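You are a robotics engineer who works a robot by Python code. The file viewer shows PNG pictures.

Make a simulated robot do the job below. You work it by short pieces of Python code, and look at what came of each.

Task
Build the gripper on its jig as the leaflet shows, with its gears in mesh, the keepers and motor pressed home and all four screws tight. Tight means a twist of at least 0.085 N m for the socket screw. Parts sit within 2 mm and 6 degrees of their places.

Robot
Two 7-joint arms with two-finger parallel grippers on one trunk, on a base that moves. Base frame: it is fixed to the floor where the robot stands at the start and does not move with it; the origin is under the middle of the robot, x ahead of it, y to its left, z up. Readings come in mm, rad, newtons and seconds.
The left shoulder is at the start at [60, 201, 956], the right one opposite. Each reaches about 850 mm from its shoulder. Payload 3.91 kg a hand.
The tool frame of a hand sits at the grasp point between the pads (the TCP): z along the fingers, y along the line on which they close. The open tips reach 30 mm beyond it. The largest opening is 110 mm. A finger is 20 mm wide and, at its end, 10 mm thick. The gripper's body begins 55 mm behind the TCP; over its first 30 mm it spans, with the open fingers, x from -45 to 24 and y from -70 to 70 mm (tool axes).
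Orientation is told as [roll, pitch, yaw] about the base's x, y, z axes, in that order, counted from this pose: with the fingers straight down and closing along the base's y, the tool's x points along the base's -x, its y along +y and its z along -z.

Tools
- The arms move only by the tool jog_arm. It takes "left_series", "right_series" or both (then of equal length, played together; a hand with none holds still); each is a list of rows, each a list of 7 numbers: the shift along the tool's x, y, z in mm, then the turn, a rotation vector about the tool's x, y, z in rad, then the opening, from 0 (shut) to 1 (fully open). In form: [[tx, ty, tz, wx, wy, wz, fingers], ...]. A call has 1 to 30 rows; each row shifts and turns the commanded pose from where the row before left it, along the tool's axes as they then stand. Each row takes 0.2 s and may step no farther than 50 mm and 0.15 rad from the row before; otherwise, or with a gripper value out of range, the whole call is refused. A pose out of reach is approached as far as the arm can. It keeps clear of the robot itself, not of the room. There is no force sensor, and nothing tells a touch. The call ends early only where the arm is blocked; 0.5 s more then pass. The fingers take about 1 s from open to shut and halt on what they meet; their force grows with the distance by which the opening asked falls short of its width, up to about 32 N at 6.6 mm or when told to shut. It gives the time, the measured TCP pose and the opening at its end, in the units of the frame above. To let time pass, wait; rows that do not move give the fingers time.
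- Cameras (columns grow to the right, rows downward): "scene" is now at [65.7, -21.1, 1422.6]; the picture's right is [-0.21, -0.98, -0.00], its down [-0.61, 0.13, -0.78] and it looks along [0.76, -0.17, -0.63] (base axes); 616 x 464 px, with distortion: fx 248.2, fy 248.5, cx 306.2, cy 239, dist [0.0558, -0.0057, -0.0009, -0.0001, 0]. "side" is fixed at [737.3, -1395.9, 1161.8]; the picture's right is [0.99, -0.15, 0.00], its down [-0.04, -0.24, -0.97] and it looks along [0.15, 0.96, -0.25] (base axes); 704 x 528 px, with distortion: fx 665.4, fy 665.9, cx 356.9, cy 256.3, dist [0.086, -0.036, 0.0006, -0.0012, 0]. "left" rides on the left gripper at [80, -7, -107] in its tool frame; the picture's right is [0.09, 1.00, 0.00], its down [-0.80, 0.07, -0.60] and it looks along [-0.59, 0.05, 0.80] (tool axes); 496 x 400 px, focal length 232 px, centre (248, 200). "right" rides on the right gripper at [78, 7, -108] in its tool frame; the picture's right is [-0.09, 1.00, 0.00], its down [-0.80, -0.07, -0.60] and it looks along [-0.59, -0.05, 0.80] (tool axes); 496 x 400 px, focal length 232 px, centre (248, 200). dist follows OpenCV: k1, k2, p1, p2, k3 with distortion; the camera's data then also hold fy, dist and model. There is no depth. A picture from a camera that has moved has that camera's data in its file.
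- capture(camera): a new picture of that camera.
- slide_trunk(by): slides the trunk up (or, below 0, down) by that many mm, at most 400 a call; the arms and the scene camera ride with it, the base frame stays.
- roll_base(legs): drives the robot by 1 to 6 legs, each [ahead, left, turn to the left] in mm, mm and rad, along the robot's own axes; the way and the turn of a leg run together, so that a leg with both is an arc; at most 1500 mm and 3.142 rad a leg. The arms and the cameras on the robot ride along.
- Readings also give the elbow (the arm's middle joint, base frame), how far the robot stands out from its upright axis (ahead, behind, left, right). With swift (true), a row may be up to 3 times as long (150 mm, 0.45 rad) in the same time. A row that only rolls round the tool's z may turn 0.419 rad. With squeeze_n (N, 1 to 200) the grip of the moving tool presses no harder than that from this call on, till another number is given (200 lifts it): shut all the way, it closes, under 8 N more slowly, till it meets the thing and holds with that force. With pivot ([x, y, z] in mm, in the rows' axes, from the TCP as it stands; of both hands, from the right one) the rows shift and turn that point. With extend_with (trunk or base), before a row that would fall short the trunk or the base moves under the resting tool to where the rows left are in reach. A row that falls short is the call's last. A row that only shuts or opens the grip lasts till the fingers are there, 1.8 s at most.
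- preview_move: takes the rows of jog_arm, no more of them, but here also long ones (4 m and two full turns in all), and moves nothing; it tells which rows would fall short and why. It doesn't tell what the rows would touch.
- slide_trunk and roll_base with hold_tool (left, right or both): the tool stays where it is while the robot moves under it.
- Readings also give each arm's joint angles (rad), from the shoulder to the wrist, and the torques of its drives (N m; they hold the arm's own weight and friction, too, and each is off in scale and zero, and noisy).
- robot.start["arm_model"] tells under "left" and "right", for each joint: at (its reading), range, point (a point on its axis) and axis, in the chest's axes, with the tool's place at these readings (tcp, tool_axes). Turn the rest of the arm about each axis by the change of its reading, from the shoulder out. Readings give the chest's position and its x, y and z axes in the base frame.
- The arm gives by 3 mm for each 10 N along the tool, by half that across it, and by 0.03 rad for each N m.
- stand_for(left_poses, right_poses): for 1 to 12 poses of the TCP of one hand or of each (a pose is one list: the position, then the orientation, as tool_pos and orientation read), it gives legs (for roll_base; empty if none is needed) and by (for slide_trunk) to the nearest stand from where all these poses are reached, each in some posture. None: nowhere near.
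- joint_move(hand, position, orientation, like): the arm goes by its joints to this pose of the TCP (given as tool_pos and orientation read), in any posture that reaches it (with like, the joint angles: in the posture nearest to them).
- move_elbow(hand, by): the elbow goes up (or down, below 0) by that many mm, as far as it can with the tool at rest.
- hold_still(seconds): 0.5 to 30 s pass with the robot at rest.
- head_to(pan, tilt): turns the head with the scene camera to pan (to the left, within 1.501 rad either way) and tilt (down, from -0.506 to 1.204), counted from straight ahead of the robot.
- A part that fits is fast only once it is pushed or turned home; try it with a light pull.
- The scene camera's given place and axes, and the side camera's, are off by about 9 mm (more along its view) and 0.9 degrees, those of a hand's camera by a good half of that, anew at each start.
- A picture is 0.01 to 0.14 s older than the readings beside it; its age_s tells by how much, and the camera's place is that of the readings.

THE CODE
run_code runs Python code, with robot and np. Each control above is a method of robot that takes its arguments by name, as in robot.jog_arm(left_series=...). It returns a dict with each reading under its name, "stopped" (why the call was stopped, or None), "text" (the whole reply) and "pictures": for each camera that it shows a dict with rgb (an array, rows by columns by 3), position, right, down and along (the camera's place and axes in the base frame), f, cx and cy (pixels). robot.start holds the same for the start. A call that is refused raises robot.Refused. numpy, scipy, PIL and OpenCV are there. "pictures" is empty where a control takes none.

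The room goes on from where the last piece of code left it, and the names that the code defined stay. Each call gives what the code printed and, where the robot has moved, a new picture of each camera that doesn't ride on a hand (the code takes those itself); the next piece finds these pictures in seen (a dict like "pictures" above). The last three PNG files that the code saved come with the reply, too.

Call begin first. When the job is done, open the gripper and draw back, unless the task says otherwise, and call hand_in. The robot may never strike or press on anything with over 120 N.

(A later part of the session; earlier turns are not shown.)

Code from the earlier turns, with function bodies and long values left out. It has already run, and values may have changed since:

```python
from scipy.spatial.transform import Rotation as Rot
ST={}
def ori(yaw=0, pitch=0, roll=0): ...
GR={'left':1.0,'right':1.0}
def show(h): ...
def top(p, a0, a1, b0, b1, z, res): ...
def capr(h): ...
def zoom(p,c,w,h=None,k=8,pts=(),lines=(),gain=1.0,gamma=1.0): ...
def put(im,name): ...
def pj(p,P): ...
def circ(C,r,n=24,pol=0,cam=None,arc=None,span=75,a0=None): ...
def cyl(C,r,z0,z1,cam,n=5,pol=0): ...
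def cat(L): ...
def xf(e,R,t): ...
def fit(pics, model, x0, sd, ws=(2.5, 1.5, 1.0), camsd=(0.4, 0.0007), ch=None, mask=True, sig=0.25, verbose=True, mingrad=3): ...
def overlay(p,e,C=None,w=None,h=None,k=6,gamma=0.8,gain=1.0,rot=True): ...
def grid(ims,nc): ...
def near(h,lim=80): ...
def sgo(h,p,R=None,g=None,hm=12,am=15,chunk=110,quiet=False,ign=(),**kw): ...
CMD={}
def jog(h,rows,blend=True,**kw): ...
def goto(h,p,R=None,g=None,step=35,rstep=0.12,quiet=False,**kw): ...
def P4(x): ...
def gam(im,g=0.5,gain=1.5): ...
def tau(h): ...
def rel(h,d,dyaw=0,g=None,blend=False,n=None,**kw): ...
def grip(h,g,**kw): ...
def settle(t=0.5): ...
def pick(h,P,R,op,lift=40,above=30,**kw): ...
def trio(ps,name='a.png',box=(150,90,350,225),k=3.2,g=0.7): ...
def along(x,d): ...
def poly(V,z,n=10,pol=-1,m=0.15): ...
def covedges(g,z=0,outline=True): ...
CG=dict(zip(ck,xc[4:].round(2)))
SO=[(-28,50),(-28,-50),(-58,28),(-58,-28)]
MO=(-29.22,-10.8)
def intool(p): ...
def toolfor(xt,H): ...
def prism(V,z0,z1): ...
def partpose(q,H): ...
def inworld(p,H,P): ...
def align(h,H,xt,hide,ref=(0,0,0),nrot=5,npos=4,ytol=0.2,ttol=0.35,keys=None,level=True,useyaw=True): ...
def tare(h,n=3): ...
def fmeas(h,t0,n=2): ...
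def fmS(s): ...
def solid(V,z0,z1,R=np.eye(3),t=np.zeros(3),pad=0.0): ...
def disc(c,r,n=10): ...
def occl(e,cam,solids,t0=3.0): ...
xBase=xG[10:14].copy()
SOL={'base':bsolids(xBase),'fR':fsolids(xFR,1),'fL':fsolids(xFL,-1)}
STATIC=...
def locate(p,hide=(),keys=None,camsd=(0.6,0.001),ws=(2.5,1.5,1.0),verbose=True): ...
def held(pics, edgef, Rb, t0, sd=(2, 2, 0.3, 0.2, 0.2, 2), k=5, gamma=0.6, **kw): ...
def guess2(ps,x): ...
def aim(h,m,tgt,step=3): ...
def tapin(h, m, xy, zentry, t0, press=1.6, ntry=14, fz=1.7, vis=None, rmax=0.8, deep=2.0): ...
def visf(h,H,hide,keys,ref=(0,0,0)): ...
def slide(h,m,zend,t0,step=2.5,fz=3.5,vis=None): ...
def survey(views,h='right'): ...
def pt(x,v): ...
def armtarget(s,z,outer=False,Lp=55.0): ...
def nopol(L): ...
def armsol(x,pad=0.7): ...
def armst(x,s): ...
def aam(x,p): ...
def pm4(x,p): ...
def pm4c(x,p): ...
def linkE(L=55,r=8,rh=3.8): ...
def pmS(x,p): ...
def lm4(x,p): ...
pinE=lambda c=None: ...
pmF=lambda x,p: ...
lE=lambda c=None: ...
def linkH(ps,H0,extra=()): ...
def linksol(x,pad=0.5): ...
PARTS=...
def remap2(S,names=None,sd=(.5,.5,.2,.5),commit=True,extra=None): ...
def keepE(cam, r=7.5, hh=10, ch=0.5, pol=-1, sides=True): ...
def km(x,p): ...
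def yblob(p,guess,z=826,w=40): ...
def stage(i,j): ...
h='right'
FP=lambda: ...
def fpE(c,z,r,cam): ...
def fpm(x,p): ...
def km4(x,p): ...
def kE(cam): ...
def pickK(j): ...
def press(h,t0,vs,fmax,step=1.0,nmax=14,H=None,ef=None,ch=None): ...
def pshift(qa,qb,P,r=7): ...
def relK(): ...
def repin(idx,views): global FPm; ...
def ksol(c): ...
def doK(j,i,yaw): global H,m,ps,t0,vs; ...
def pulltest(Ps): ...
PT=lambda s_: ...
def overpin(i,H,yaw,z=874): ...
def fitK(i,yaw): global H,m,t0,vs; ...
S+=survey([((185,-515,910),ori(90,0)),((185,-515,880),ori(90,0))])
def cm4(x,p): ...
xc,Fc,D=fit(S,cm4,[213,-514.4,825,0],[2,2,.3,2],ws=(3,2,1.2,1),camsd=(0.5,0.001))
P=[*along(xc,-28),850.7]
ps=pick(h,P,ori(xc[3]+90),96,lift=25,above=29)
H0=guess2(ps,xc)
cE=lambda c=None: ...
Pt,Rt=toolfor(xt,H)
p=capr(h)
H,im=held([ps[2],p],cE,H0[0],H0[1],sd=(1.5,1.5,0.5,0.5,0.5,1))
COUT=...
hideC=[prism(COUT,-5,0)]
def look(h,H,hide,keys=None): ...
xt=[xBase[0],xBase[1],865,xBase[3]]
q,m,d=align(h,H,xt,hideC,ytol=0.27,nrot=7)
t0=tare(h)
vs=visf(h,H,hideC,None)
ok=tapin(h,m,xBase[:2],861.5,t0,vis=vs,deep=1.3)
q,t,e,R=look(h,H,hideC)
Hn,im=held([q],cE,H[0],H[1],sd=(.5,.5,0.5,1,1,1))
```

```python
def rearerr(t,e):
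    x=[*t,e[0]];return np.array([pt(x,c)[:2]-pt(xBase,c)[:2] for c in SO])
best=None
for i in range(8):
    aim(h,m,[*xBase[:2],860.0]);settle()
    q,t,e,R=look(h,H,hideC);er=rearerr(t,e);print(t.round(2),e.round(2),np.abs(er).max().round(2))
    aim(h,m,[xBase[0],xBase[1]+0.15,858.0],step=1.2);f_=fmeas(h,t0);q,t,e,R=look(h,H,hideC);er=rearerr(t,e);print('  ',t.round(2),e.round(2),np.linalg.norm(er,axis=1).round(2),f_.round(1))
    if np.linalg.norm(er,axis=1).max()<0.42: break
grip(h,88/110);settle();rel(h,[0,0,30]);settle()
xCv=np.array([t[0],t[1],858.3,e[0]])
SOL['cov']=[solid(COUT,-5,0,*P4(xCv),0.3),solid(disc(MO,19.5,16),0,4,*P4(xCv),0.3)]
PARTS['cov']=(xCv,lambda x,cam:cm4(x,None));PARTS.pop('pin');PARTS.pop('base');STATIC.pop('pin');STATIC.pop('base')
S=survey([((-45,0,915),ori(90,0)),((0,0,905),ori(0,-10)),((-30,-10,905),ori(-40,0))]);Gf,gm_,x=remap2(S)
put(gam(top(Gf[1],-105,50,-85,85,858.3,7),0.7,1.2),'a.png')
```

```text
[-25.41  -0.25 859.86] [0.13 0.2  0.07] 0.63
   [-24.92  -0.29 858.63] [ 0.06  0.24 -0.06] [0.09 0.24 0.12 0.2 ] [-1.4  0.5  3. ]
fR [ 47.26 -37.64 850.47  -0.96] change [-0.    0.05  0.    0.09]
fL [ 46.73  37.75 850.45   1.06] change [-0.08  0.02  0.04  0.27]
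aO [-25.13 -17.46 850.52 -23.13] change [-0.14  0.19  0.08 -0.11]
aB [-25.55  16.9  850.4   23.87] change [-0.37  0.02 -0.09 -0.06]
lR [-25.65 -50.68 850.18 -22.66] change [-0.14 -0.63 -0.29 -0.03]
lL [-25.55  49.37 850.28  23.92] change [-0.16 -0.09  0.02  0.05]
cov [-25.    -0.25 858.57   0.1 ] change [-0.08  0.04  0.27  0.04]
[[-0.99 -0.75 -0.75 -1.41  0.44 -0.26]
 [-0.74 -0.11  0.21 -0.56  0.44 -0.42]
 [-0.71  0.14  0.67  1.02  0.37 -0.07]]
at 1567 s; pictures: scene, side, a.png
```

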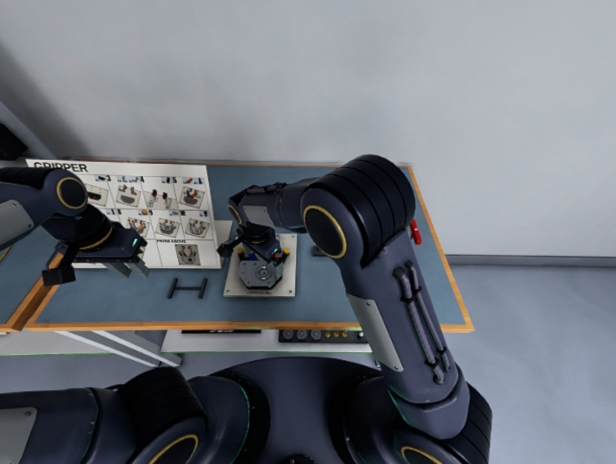

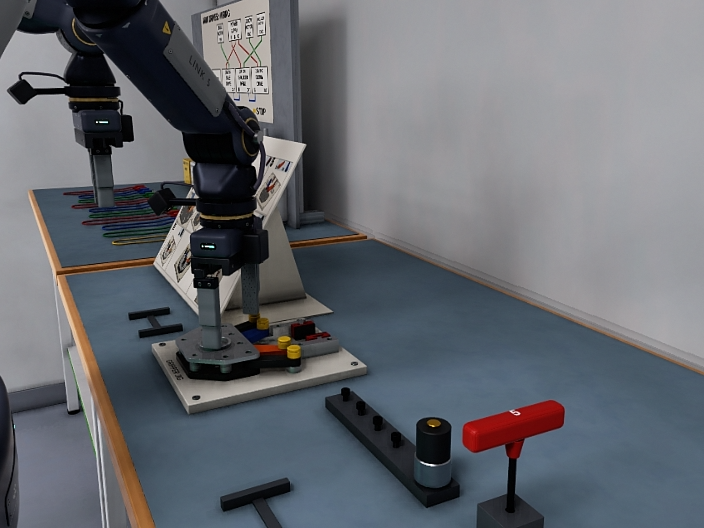

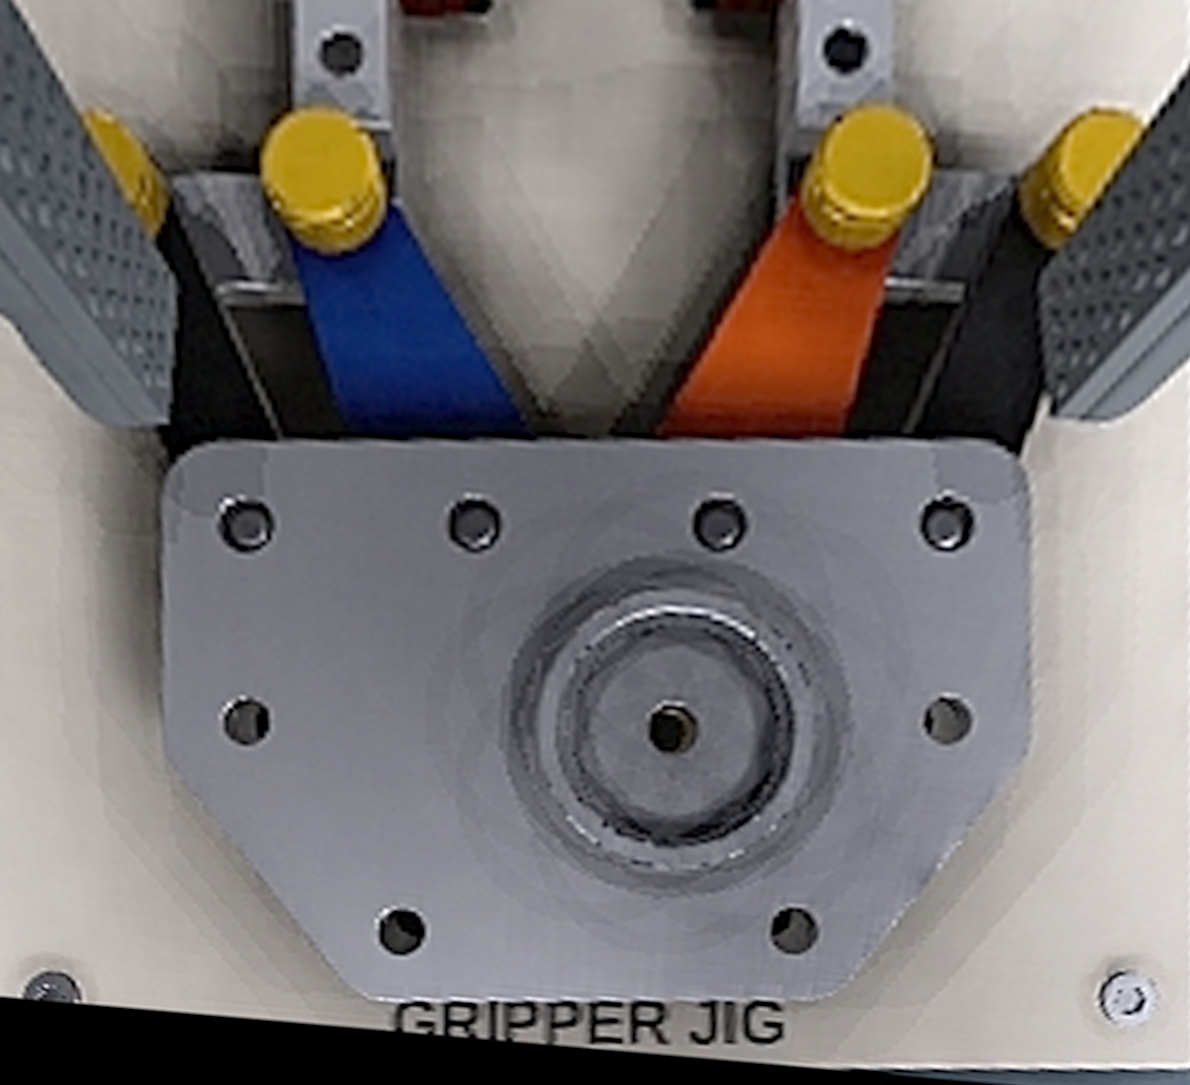

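```python
sgo(h,[0,-120,915],ori(0,0),quiet=True)
SS=survey([((45,-182,888),ori(0,0)),((65,-185,885),ori(0,-25)),((25,-182,880),ori(0,30)),((45,-190,890),ori(60,0))]);near(h)
put(grid([gam(np.rot90(zoom(f,pj(f,np.array([45,-185,840])),110,70,k=8),2),0.45,1.8) for f in SS],2),'a.png')
put(grid([gam(top(f,20,70,-290,-140,846,6),0.5,1.6) for f in SS],2),'b.png')
```

```text
arm {} hand {} elbow [-149. -355. 1282.] chest z 1046.6
at 1578 s; pictures: scene, side, a.png, b.png
```

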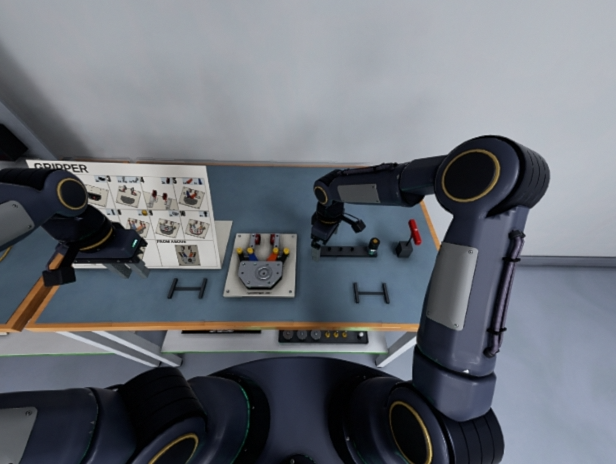

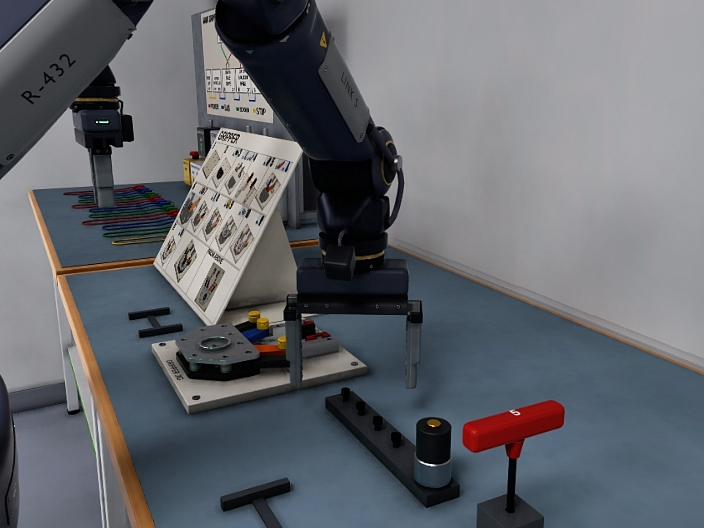

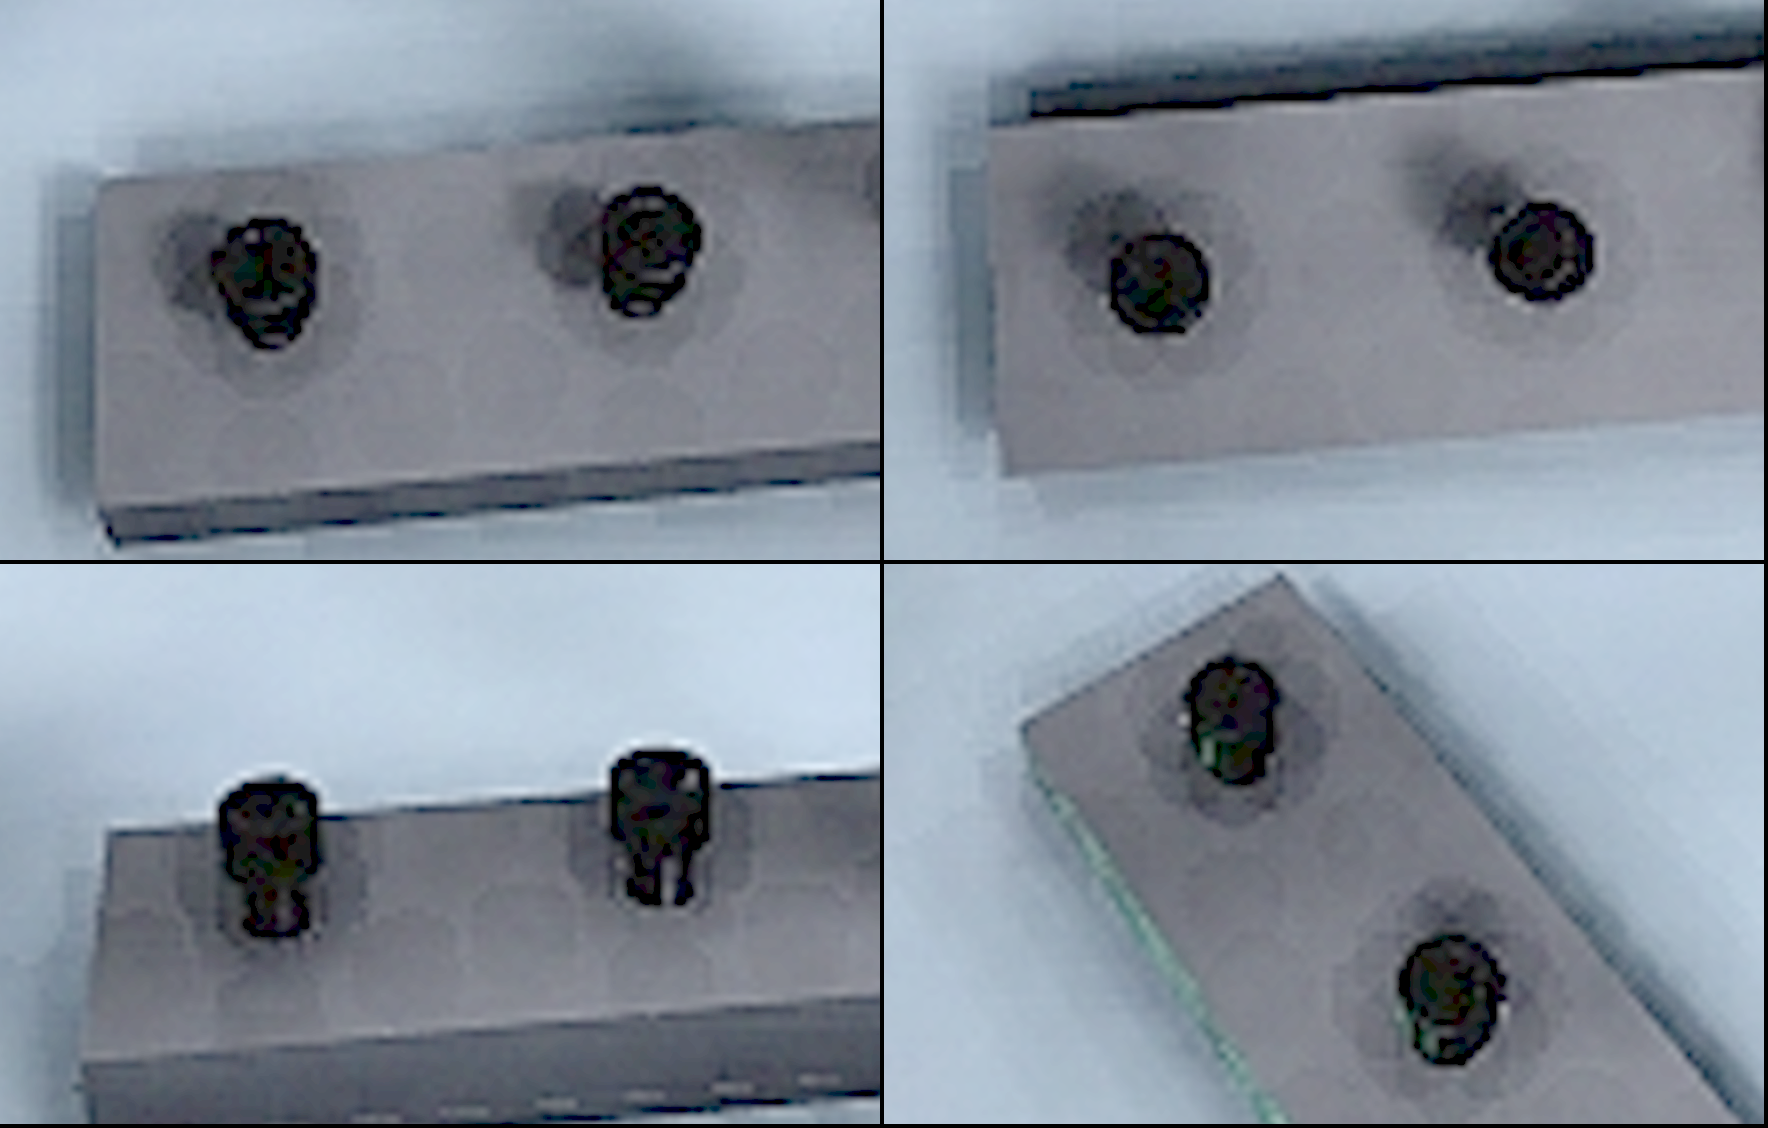

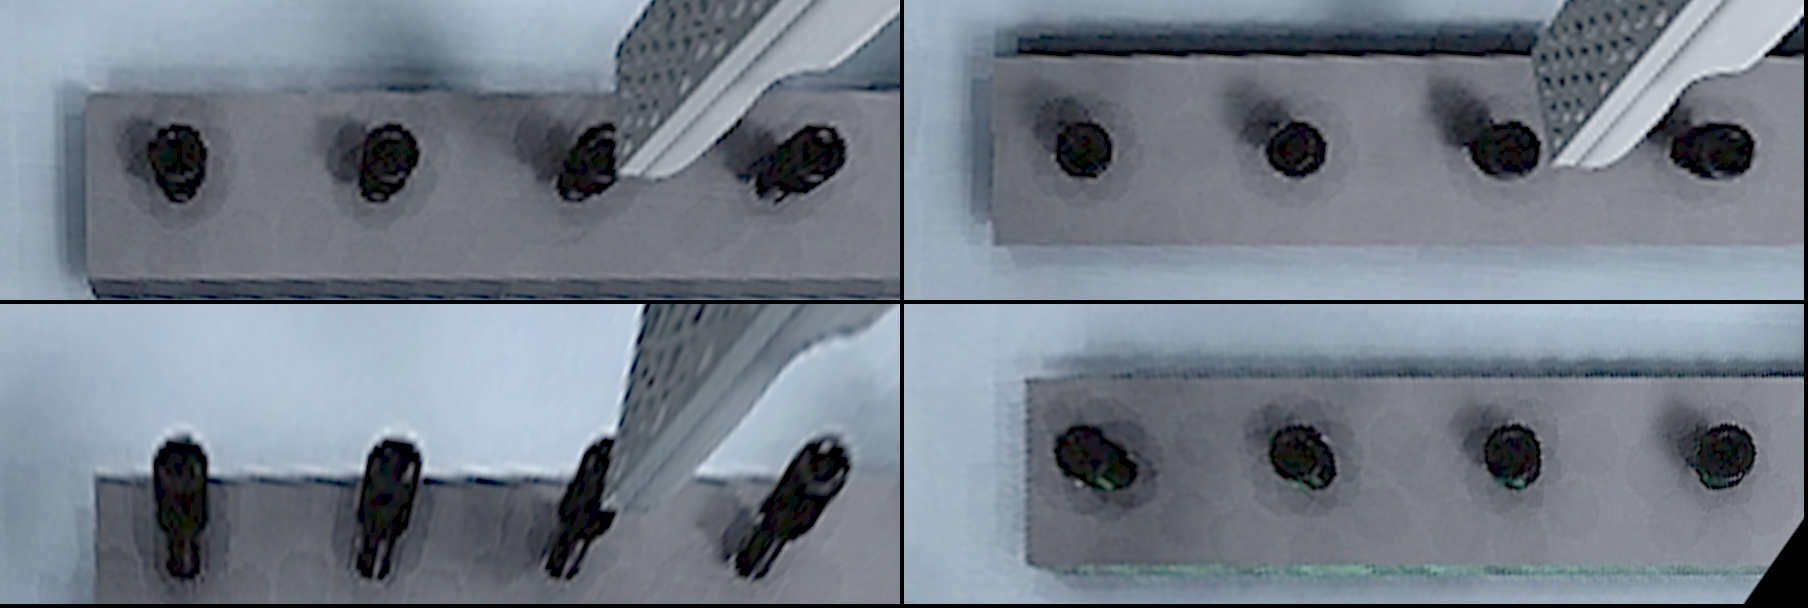

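```python
Qs=[locate(p,camsd=(0.7,0.002)) for p in SS]
def scrE(cam,rh=5,hh=6,rs=2.9,zr=-13,shank=True):
    L=[circ([0,0,-0.4],rh,11,1,cam,'far',75),cyl([0,0],rh,-hh+0.7,-1,cam,3,1)]
    if shank:
        e=cyl([0,0],rs,zr+0.8,-hh-0.5,cam,4,1);L.append(occl(e,cam,[solid(disc((0,0),rh+0.6,14),-hh,0)],0.1))
        e=circ([0,0,-hh],rh,9,1,cam,'near',80);d=cam[:2]/np.linalg.norm(cam[:2]);lat=abs(e[0][:,0]*d[1]-e[0][:,1]*d[0])
        tanv=np.linalg.norm(cam[:2])/cam[2];L.append((e[0],e[1],np.where((lat<rs+0.8)&(tanv>0.12),9,e[2])))
    return L
def rackE(x): return poly([(x[0],-330),(x[1],-330),(x[1],x[2]),(x[0],x[2])],x[3],14,0,0.1)
HC={}
def sm(x,p):
    L=[]
    for i in range(4):
        t=np.array([x[2*i],x[2*i+1],x[8]]);L.append(xf(cat(scrE(p['position']-t,x[9],x[10],x[11],x[15]-x[8])),np.eye(3),t))
    return cat(L+rackE(x[12:16])[1:])
x0=[45,-170,45,-205,45,-240,45,-275,848,4.8,6,2.8,28,62,-152,832]
xs,Fs,D=fit(Qs,sm,x0,[1.5]*8+[3,.5,1,.5,2,2,2,2],ws=(4,3,2,1.2,1),camsd=(0.3,0.0007),mingrad=2);print(D[:,:3].round(2))
put(grid([overlay(f,sm(xs,f),C=np.array([45,-185,840]),w=110,h=70,k=8,gamma=0.5,gain=1.6) for f in Fs],2),'a.png')
```

```text
located: n 120 med 0.2 shift [-0.5  -1.22  1.11] [ 2.6 -1.   2.5]
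 located: n 153 med 0.22 shift [ 0.39 -0.77  0.67] [1.6 2.7 2. ]
 located: n 103 med 0.14 shift [ 0.31 -0.05  0.05] [-0.4 -0.5 -1. ]
 located: n 80 med 0.16 shift [-0.01 -2.09  0.76] [ 1.6  0.4 -0.2]
fit n 470 med 0.117 inl 0.9 
 x [  45.47 -170.38   45.51 -206.5    45.45 -242.69   45.5  -278.86  845.08    4.86    6.24    3.2    28.36   62.59 -153.23  832.03] 
 sd [0.2  0.16 0.2  0.15 0.2  0.18 0.2  0.23 0.35 0.02 0.14 0.06 0.18 0.23 0.18 0.37]
[[-0.14  0.09  0.32]
 [ 0.11  0.12  0.18]
 [ 0.15 -0.32 -0.12]
 [-0.22  0.48 -0.35]]
at 1578 s; pictures: a.png
```

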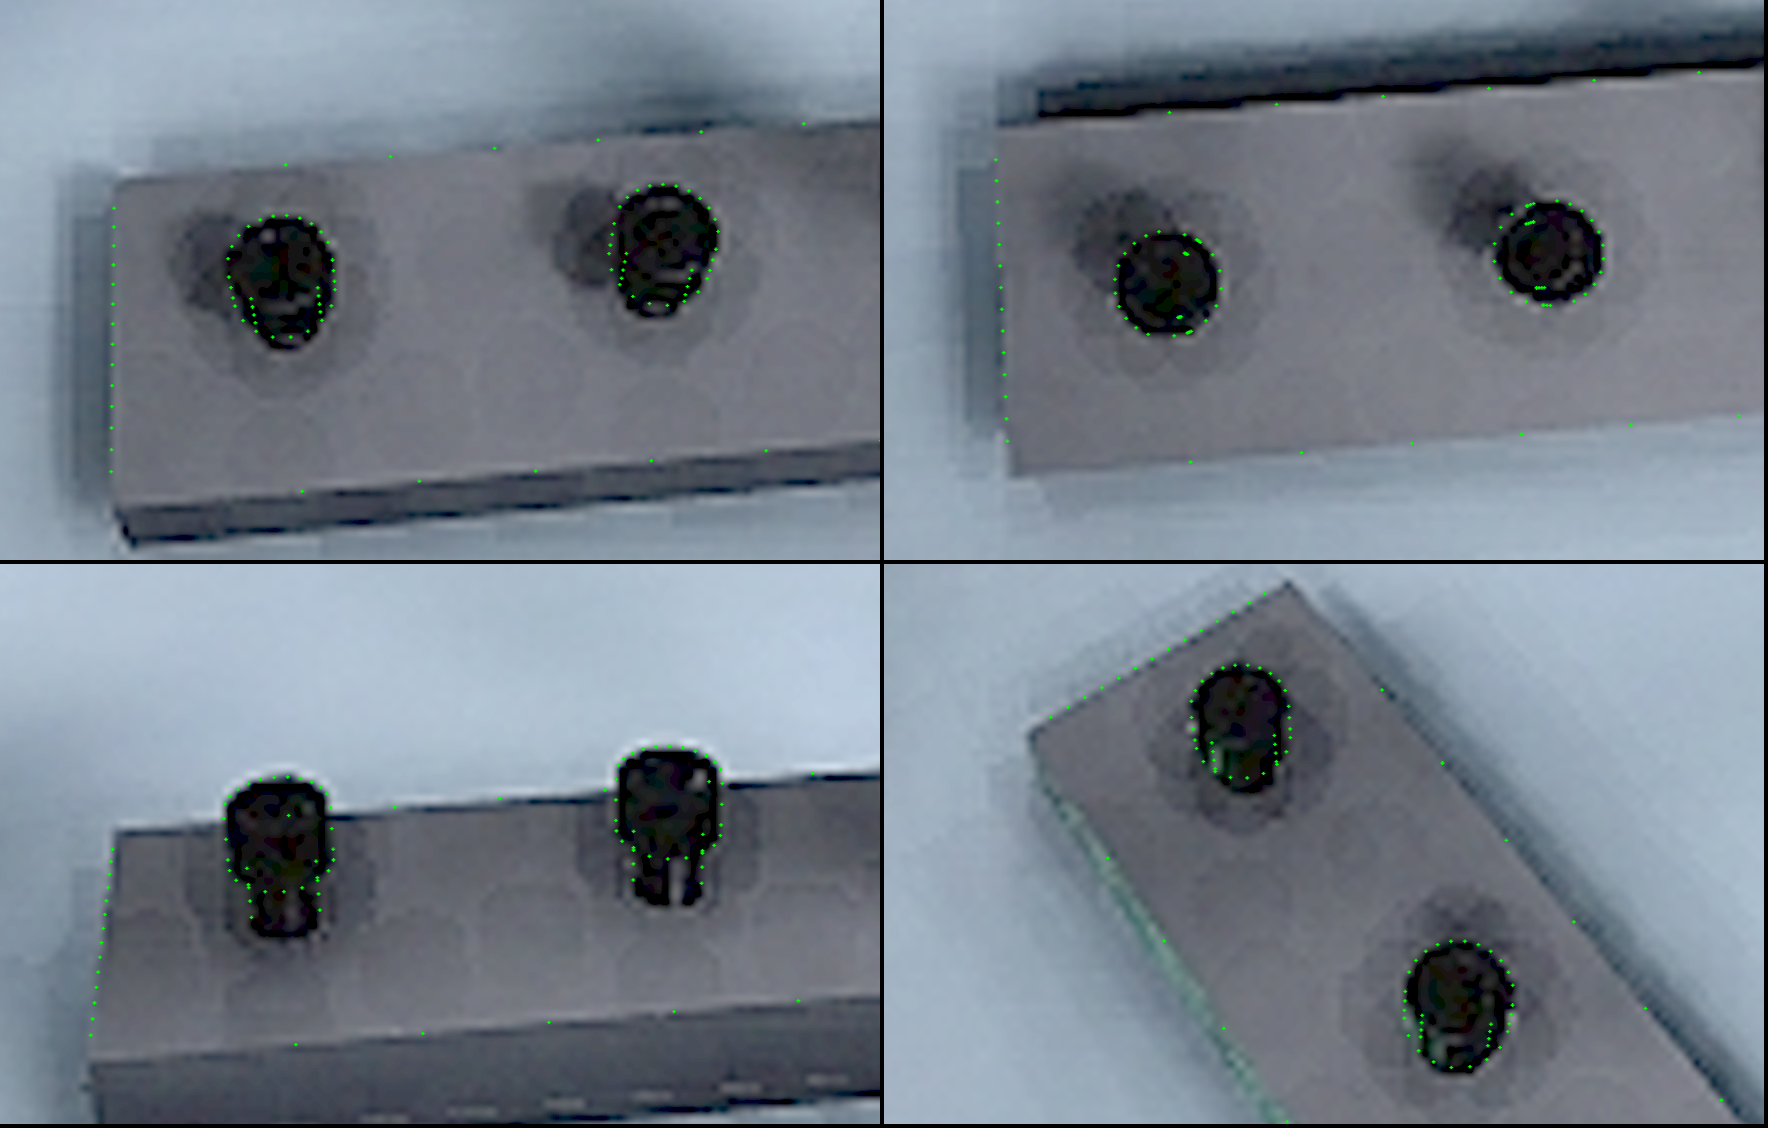

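```python
SC=xs[:8].reshape(4,2);ZS=845.1
def pickS(j):
    R=ori(0,0)
    sgo(h,[*SC[j],900],R,g=26/110,quiet=True);settle();p=capr(h)
    ps=pick(h,[*SC[j],868.4],R,26,lift=0,above=30)
    t0=tare(h,2)
    for k in range(4):
        rel(h,[0,0,4],step=2);f_=fmeas(h,t0,1)
        if abs(f_).max()>4: print('force',f_)
    rel(h,[0,0,30]);settle();return [ps[0],ps[1],capr(h)]
ps=pickS(0);print(ST['right_width'])
trio(ps,box=(210,140,290,225),k=8,g=0.55)
```

```text
width 8.5 f [-0.1 -0.1  0.7] dev [-0.4  0.3 -0.9]
 arm {} hand {} elbow [-150. -298. 1284.] chest z 1046.6
8.5
at 1594 s; pictures: scene, side, a.png
```

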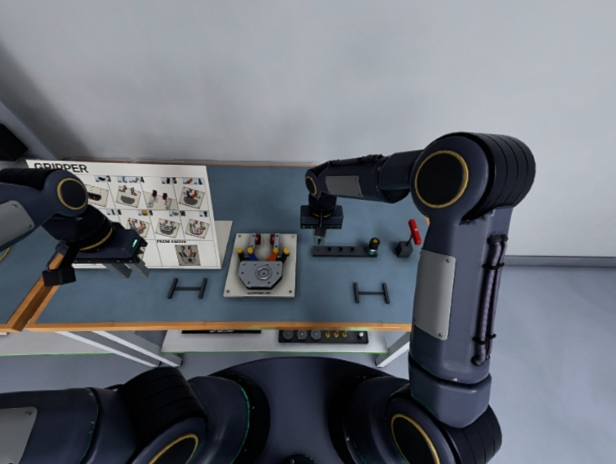

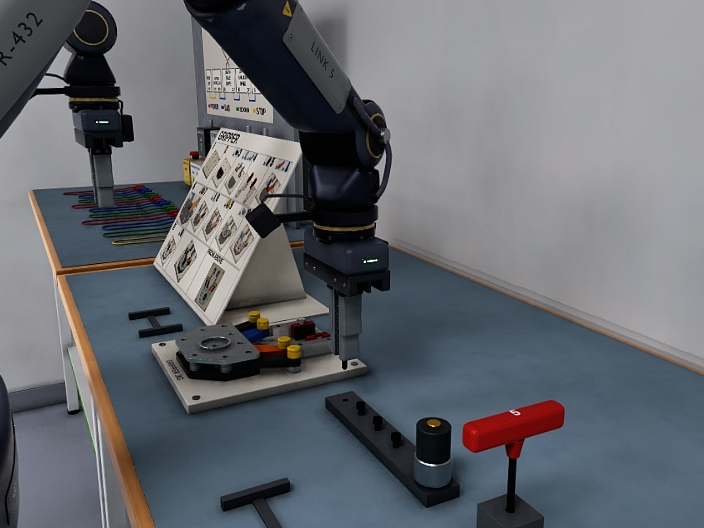

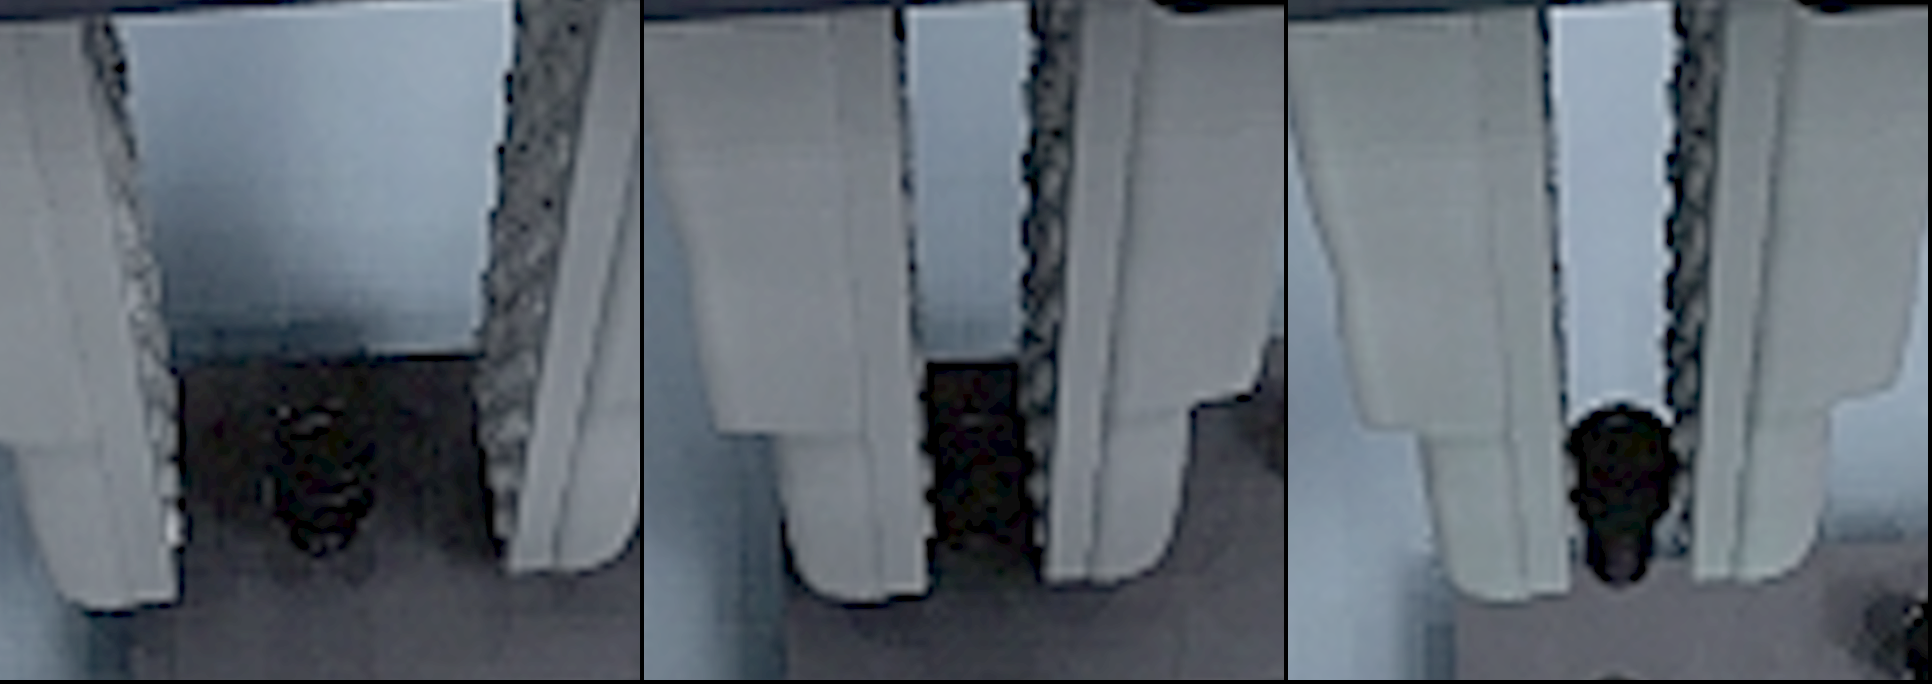

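```python
sgo(h,[-75,-80,912],ori(0,0),quiet=True);settle();p=capr(h)
xs0=[*SC[0],ZS,0];H0=guess2(ps,xs0);print(H0[1].round(2))
def sE(cam,L=16,rs=2.95,rh=4.86):
    return [circ([0,0,-0.4],rh,9,1,cam,'far',55),circ([0,0,-6-L+0.7],rs,9,1,cam,'near',75),cyl([0,0],rs,-6-L+1,-6-L+6,cam,4,1)]
def heldS(pics,H0,sd,L0=16):
    T=[intool(p) for p in pics];Rb,t0_=H0
    def PP(x): return Rb@Rot.from_rotvec(np.radians([x[3],x[4],0])).as_matrix(),t0_+Rb@x[:3]
    def m_(x,p):
        R,t=PP(x);return xf(cat(sE((p['position']-t)@R,x[5],x[6])),R,t)
    x,Tf,_=fit(T,m_,[0,0,0,0,0,L0,2.95],sd,camsd=None,ws=(3,2,1.2,1))
    return PP(x),x,overlay(Tf[-1],m_(x,Tf[-1]),k=14,w=36,h=44,gamma=0.6)
Hs,x,im=heldS([p],H0,[1,1,.01,1,.01,4,.3]);put(im,'a.png');print(Hs[1].round(2))
```

```text
[ 0.41  0.15 23.42]
fit n 10 med 0.064 inl 1.0 
 x [ 0.14 -0.18  0.    0.1  -0.   15.31  2.84] 
 sd [0.13 0.32 0.01 0.87 0.01 0.66 0.22]
[ 0.27 -0.02 23.42]
at 1597 s; pictures: scene, side, a.png
```

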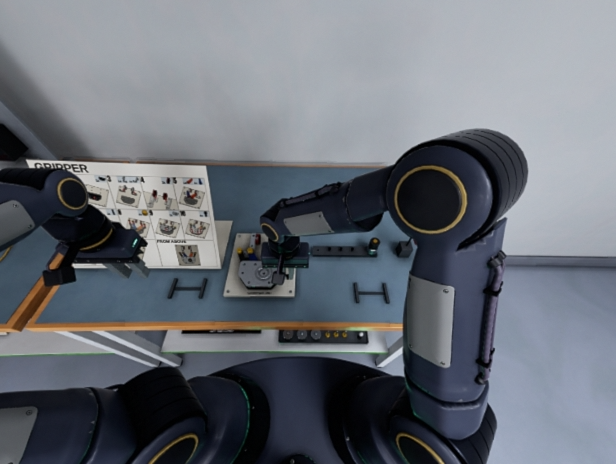

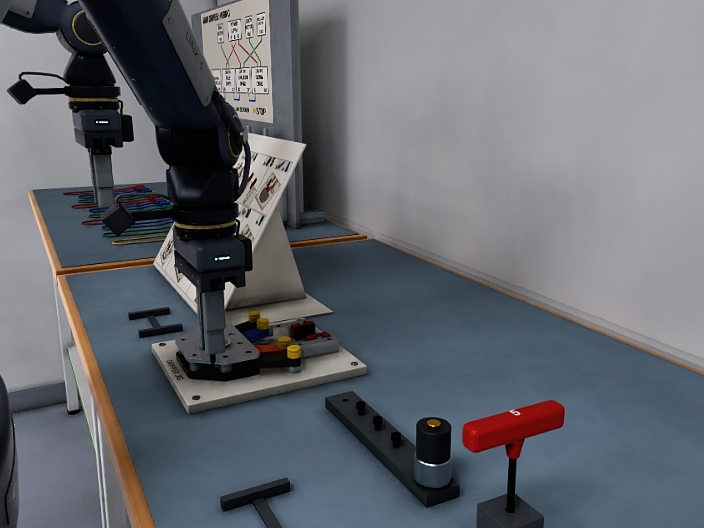

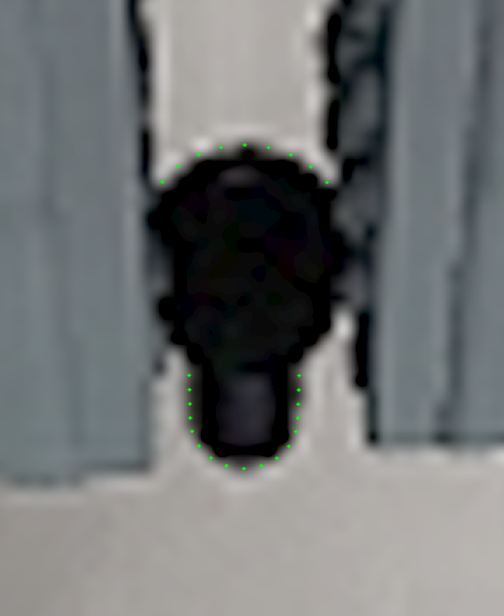

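```python
ONES=np.ones((400,496),np.uint8)*255
HOL=lambda:[pt(xCv,c)[:2] for c in((-28,-50),(-58,-28),(-58,28),(-28,50))]
print(np.round(HOL(),2))
H=(Hs[0],Hs[1]);hideS=[prism(disc((0,0),6,10),-23,0)]
c=HOL()[0]+[12,2];xt=[*c,858.5+22+4,0];Pt,Rt=toolfor(xt,H)
sgo(h,Pt+[0,0,6],Rt,quiet=True);goto(h,Pt,Rt,quiet=True)
t0=tare(h);vs=visf(h,H,hideS,None);m=vs()-CMD[h][0]
slide(h,m,877,t0,step=1.0,fz=1.6,vis=vs)
p=capr(h);rel(h,[0,0,5])
```

```text
[[-52.91 -50.3 ]
 [-82.95 -28.35]
 [-83.06  27.65]
 [-53.1   49.7 ]]
  aim z 883.7 f [ 0.1 -0.1 -0.1] [-41.12 -48.75 884.02]
  aim z 882.7 f [ 0.1 -0.  -0.2] [-41.21 -48.84 882.41]
  aim z 881.7 f [ 0.1  0.  -0.1] [-41.42 -49.01 881.65]
  aim z 880.7 f [ 0.1 -0.1 -0.3] [-40.93 -48.32 880.42]
  aim z 879.7 f [0.5 0.4 1.6] [-41.   -48.28 880.23]
  aim z 878.7 f [0.3 0.1 4.3] [-40.94 -48.16 880.26]
at 1609 s; pictures: scene, side
```

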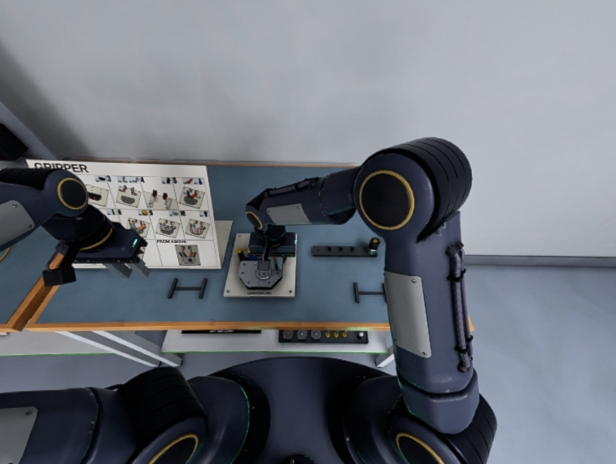

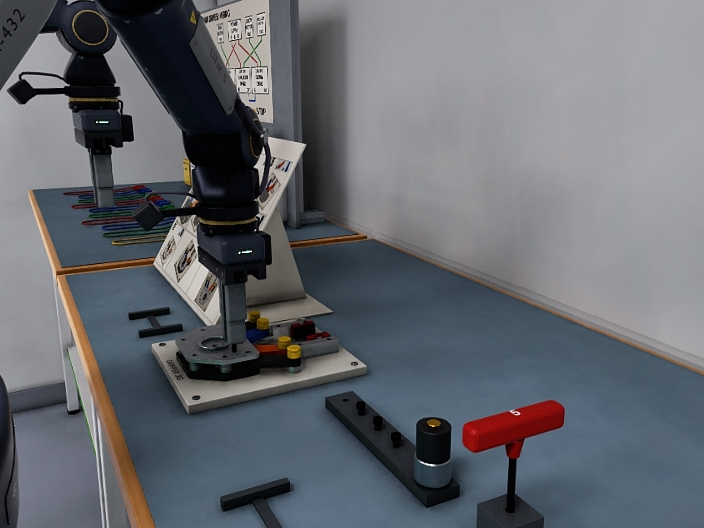

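```python
def heldS(pics,H0,sd,L0=15.8):
    T=[intool(p) for p in pics];Rb,t0_=H0
    def PP(x): return Rb@Rot.from_rotvec(np.radians([x[3],x[4],0])).as_matrix(),t0_+Rb@x[:3]
    def m_(x,p):
        R,t=PP(x);return xf(cat(sE((p['position']-t)@R,x[5],x[6])),R,t)
    x,Tf,_=fit(T,m_,[0,0,0,0,0,L0,2.85],sd,camsd=None,ws=(2,1.2,1),mask=False)
    return PP(x),x,overlay(Tf[-1],m_(x,Tf[-1]),k=14,w=36,h=44,gamma=0.6)
def fixy(H0): return (H0[0],np.array([H0[1][0],-0.1,H0[1][2]]))
goto(h,[-75,-80,912],quiet=True);settle();p=capr(h)
H,x,im=heldS([p],fixy(H0),[0.6,0.15,.01,1,0.7,0.1,.1]);put(im,'b.png');tip=np.array([0,0,-21.8]);print(H[1].round(2),(H[1]+H[0]@tip).round(2))
xt=[*HOL()[0],883.5,0];Pt,Rt=toolfor(xt,H);goto(h,Pt+[0,0,2],Rt,quiet=True)
q,m,d=align(h,H,xt,hideS,ref=tip,useyaw=False,ttol=0.6)
t0=tare(h);vs=visf(h,H,hideS,None,tip)
ok=tapin(h,m,HOL()[0],858.3,t0,vis=vs,deep=1.5);print(ok)
if ok: print(slide(h,m,843.5,t0,step=1.5,fz=2,vis=vs))
q,t,e,R=look(h,H,hideS);put(gam(overlay(q,None,C=t,w=90,h=80,k=10),0.6,1.3),'a.png')
```

```text
fit n 26 med 0.12 inl 1.0 
 x [ 0.07 -0.01 -0.    0.36 -0.98 15.77  2.95] 
 sd [0.09 0.09 0.01 0.33 0.42 0.1  0.06]
[ 0.34 -0.11 23.42] [-0.07  0.1  45.22]
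 off [ 0.57 -0.25 -2.15] yaw 0 tilt [-0.09  0.05] n 297
 mean off [-0.16  0.07  0.06] scatter [0.4  0.17 0.14] last [-0.82  0.34  0.31] yaw [-0.03 -0.11  0.03]
  try 0 [0. 0.] f [0.3 0.4 0.1] [-53.05 -50.86 857.12]
   deeper: f [ 0.7  0.6 -0.4] [-53.17 -50.88 855.33]
True
  aim z 853.7 f [ 0.1 -0.  -0. ] [-52.28 -50.19 853.64]
  aim z 852.2 f [ 0.1  0.2 -0.3] [-52.74 -50.49 852.27]
  aim z 850.7 f [ 0.2  0.1 -0.4] [-52.75 -50.62 850.52]
  aim z 849.2 f [ 0.5  1.2 -0.4] [-52.84 -50.59 849.12]
  aim z 847.7 f [ 0.8  2.5 -0.1] [-52.51 -50.13 847.35]
  aim z 846.2 f [0.6 1.2 2.2] [-52.5  -50.14 847.37]
bears
at 1630 s; pictures: scene, side, b.png, a.png
```

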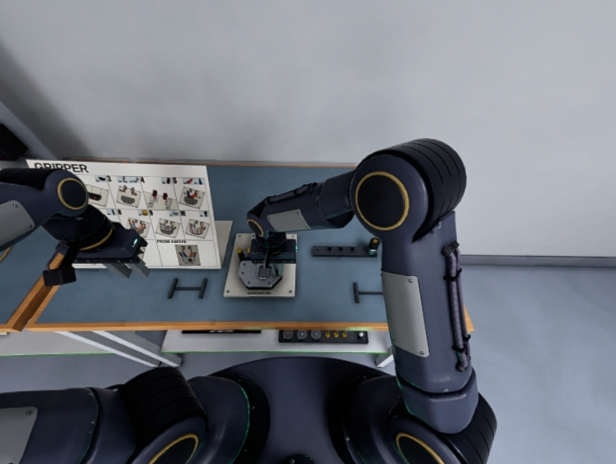

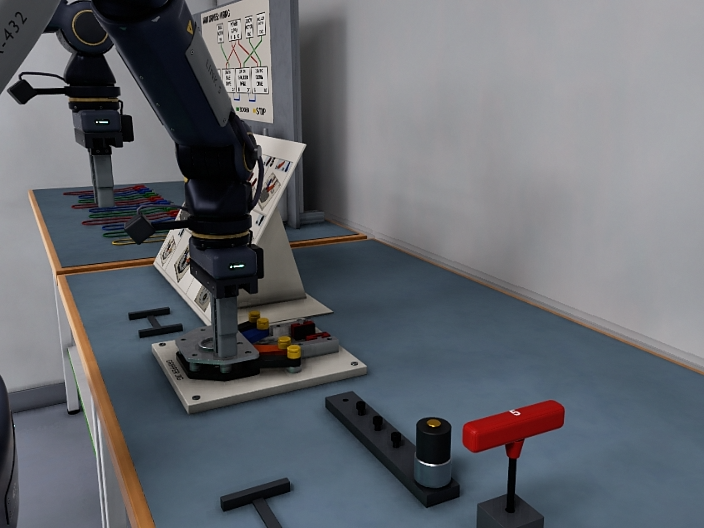

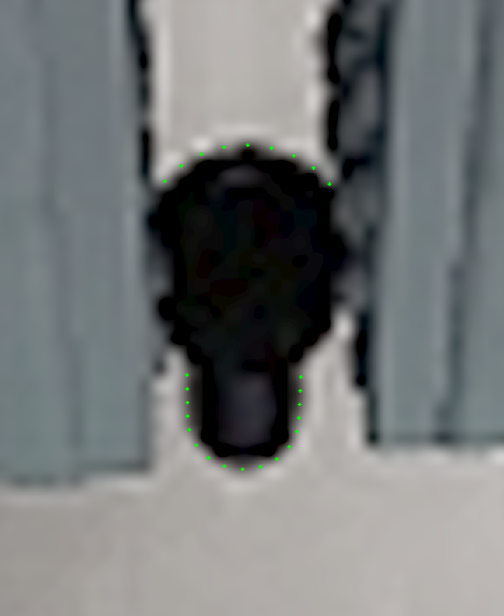

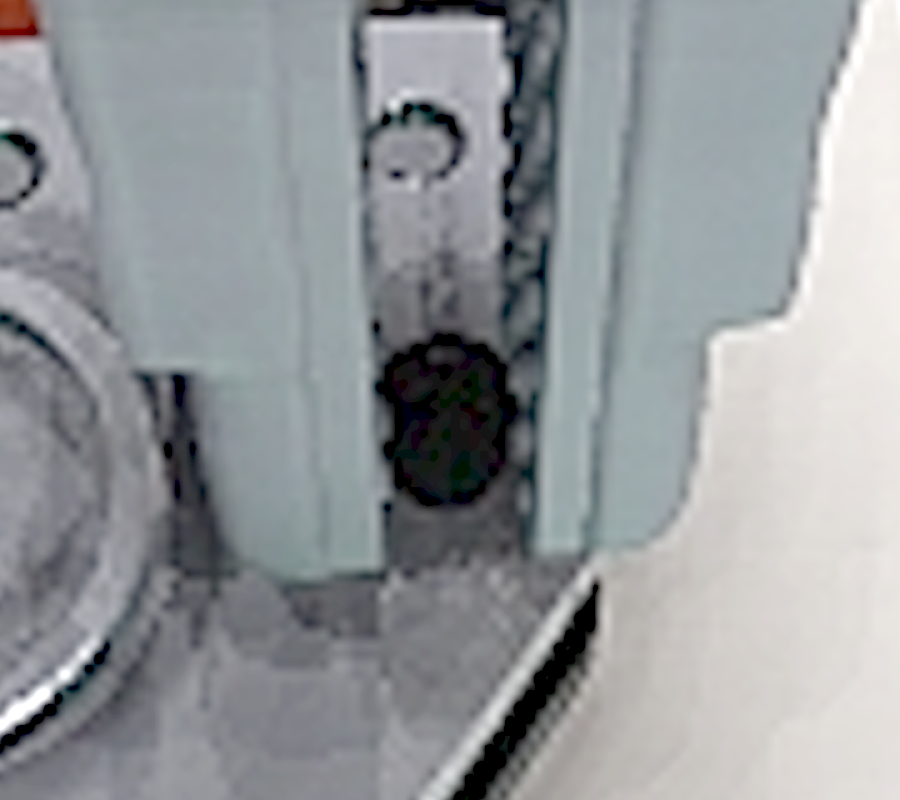

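```python
T=[]
for i in range(8): settle();T.append(tau(h))
print(np.mean(T,0).round(3),np.std(T,0).round(3));print(ST['right_joint angles'])
```

```text
[ -4.295 -13.505   1.179  -3.556   0.029   0.271  -0.022] [0.08  0.057 0.079 0.074 0.014 0.011 0.01 ]
[-0.709, 0.881, -0.051, 1.665, -0.305, 0.853, 0.909]
at 1635 s; pictures: scene, side
```

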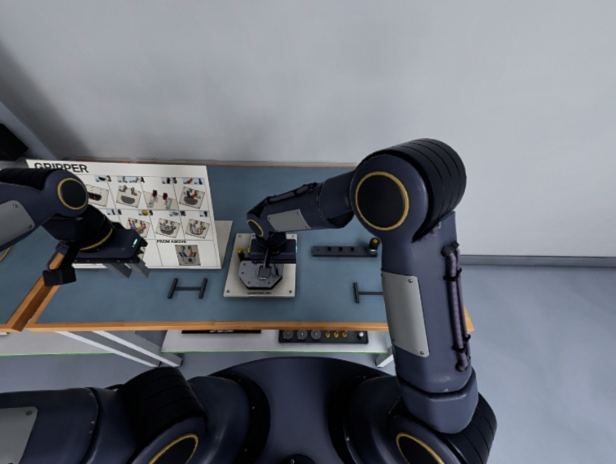

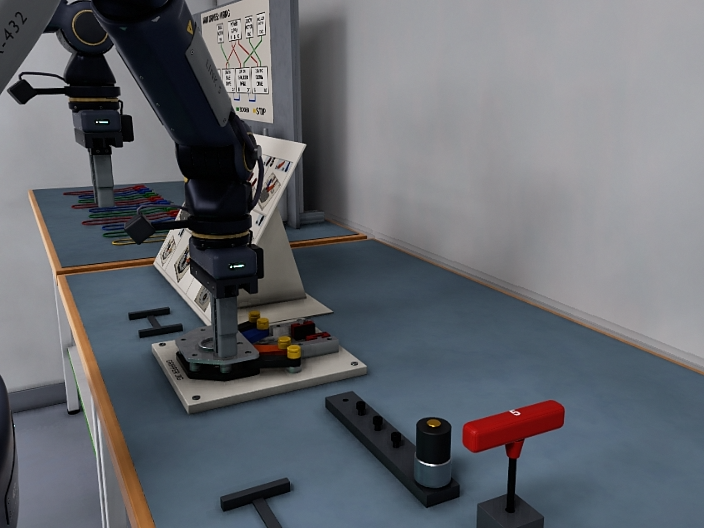

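```python
def turn(h,deg,dz=0,rstep=0.12,**kw):
    p,R,_=CMD[h];n=int(max(1,np.ceil(abs(np.radians(deg))/rstep)));rows=[]
    for i in range(n): rows.append([0,0,float(-dz/n),0,0,float(-np.radians(deg)/n),float(GR[h])])
    return jog(h,rows,blend=False,**kw)
def t7(n=3):
    L=[]
    for i in range(n): settle();L.append(tau(h)[6])
    return float(np.mean(L))
rel(h,[0,0,-0.6])
for i in range(5):
    turn(h,-20);a_=tau(h)[6];f_=fmeas(h,t0);print(round(a_,3),round(t7(),3),f_.round(1),vs().round(2),ST['right_joint angles'][6],ST['right_width'])
```

```text
0.02 -0.03 [-0.1  0.4  5.1] [-52.71 -50.31 847.21] 1.199 8.5
-0.02 -0.03 [-3.   0.4  5.1] [-53.03 -50.61 847.27] 1.478 8.5
0.0 -0.013 [-1.   0.9  5.4] [-53.18 -50.81 847.19] 1.756 8.5
-0.01 -0.02 [-3.6  1.3  4.9] [-53.27 -50.96 847.17] 2.026 8.5
-0.01 -0.02 [-3.9  2.   4.9] [-53.4  -51.03 846.91] 2.302 8.5
at 1652 s; pictures: scene, side
```

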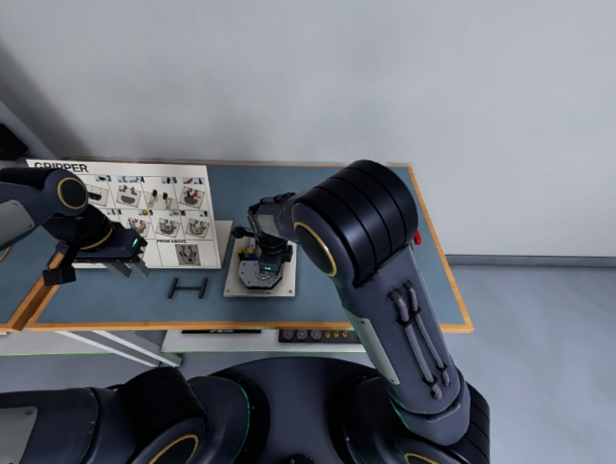

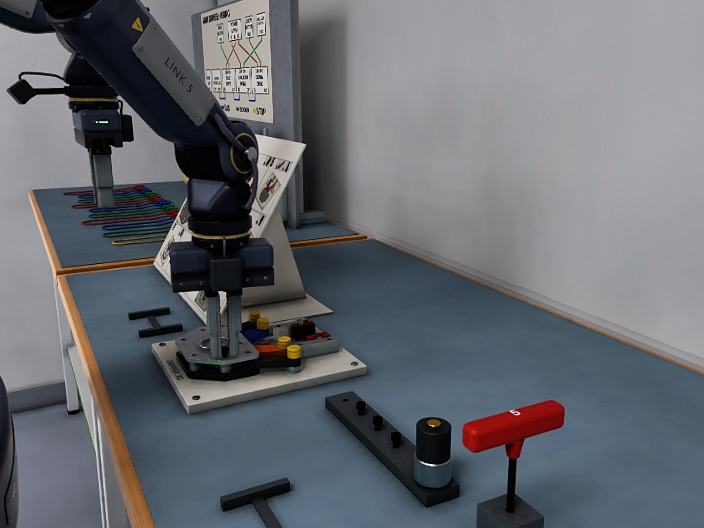

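```python
for i in range(4):
    rel(h,[0,0,1.1],step=2);f_=fmeas(h,t0);q,t,e,R=look(h,H,hideS,['jig','fR','fL']);print(f_.round(1),(t+R@tip).round(2))
    if f_[2]<-1.8: break
print(CMD[h][0])
```

```text
[-3.6  2.5  2.5] [-53.54 -51.04 846.78]
[-3.   2.9 -1.3] [-52.94 -50.91 846.83]
[-1.4  3.2 -4. ] [-52.97 -50.93 847.13]
[-51.664 -50.246 894.013]
at 1656 s; pictures: scene, side
```

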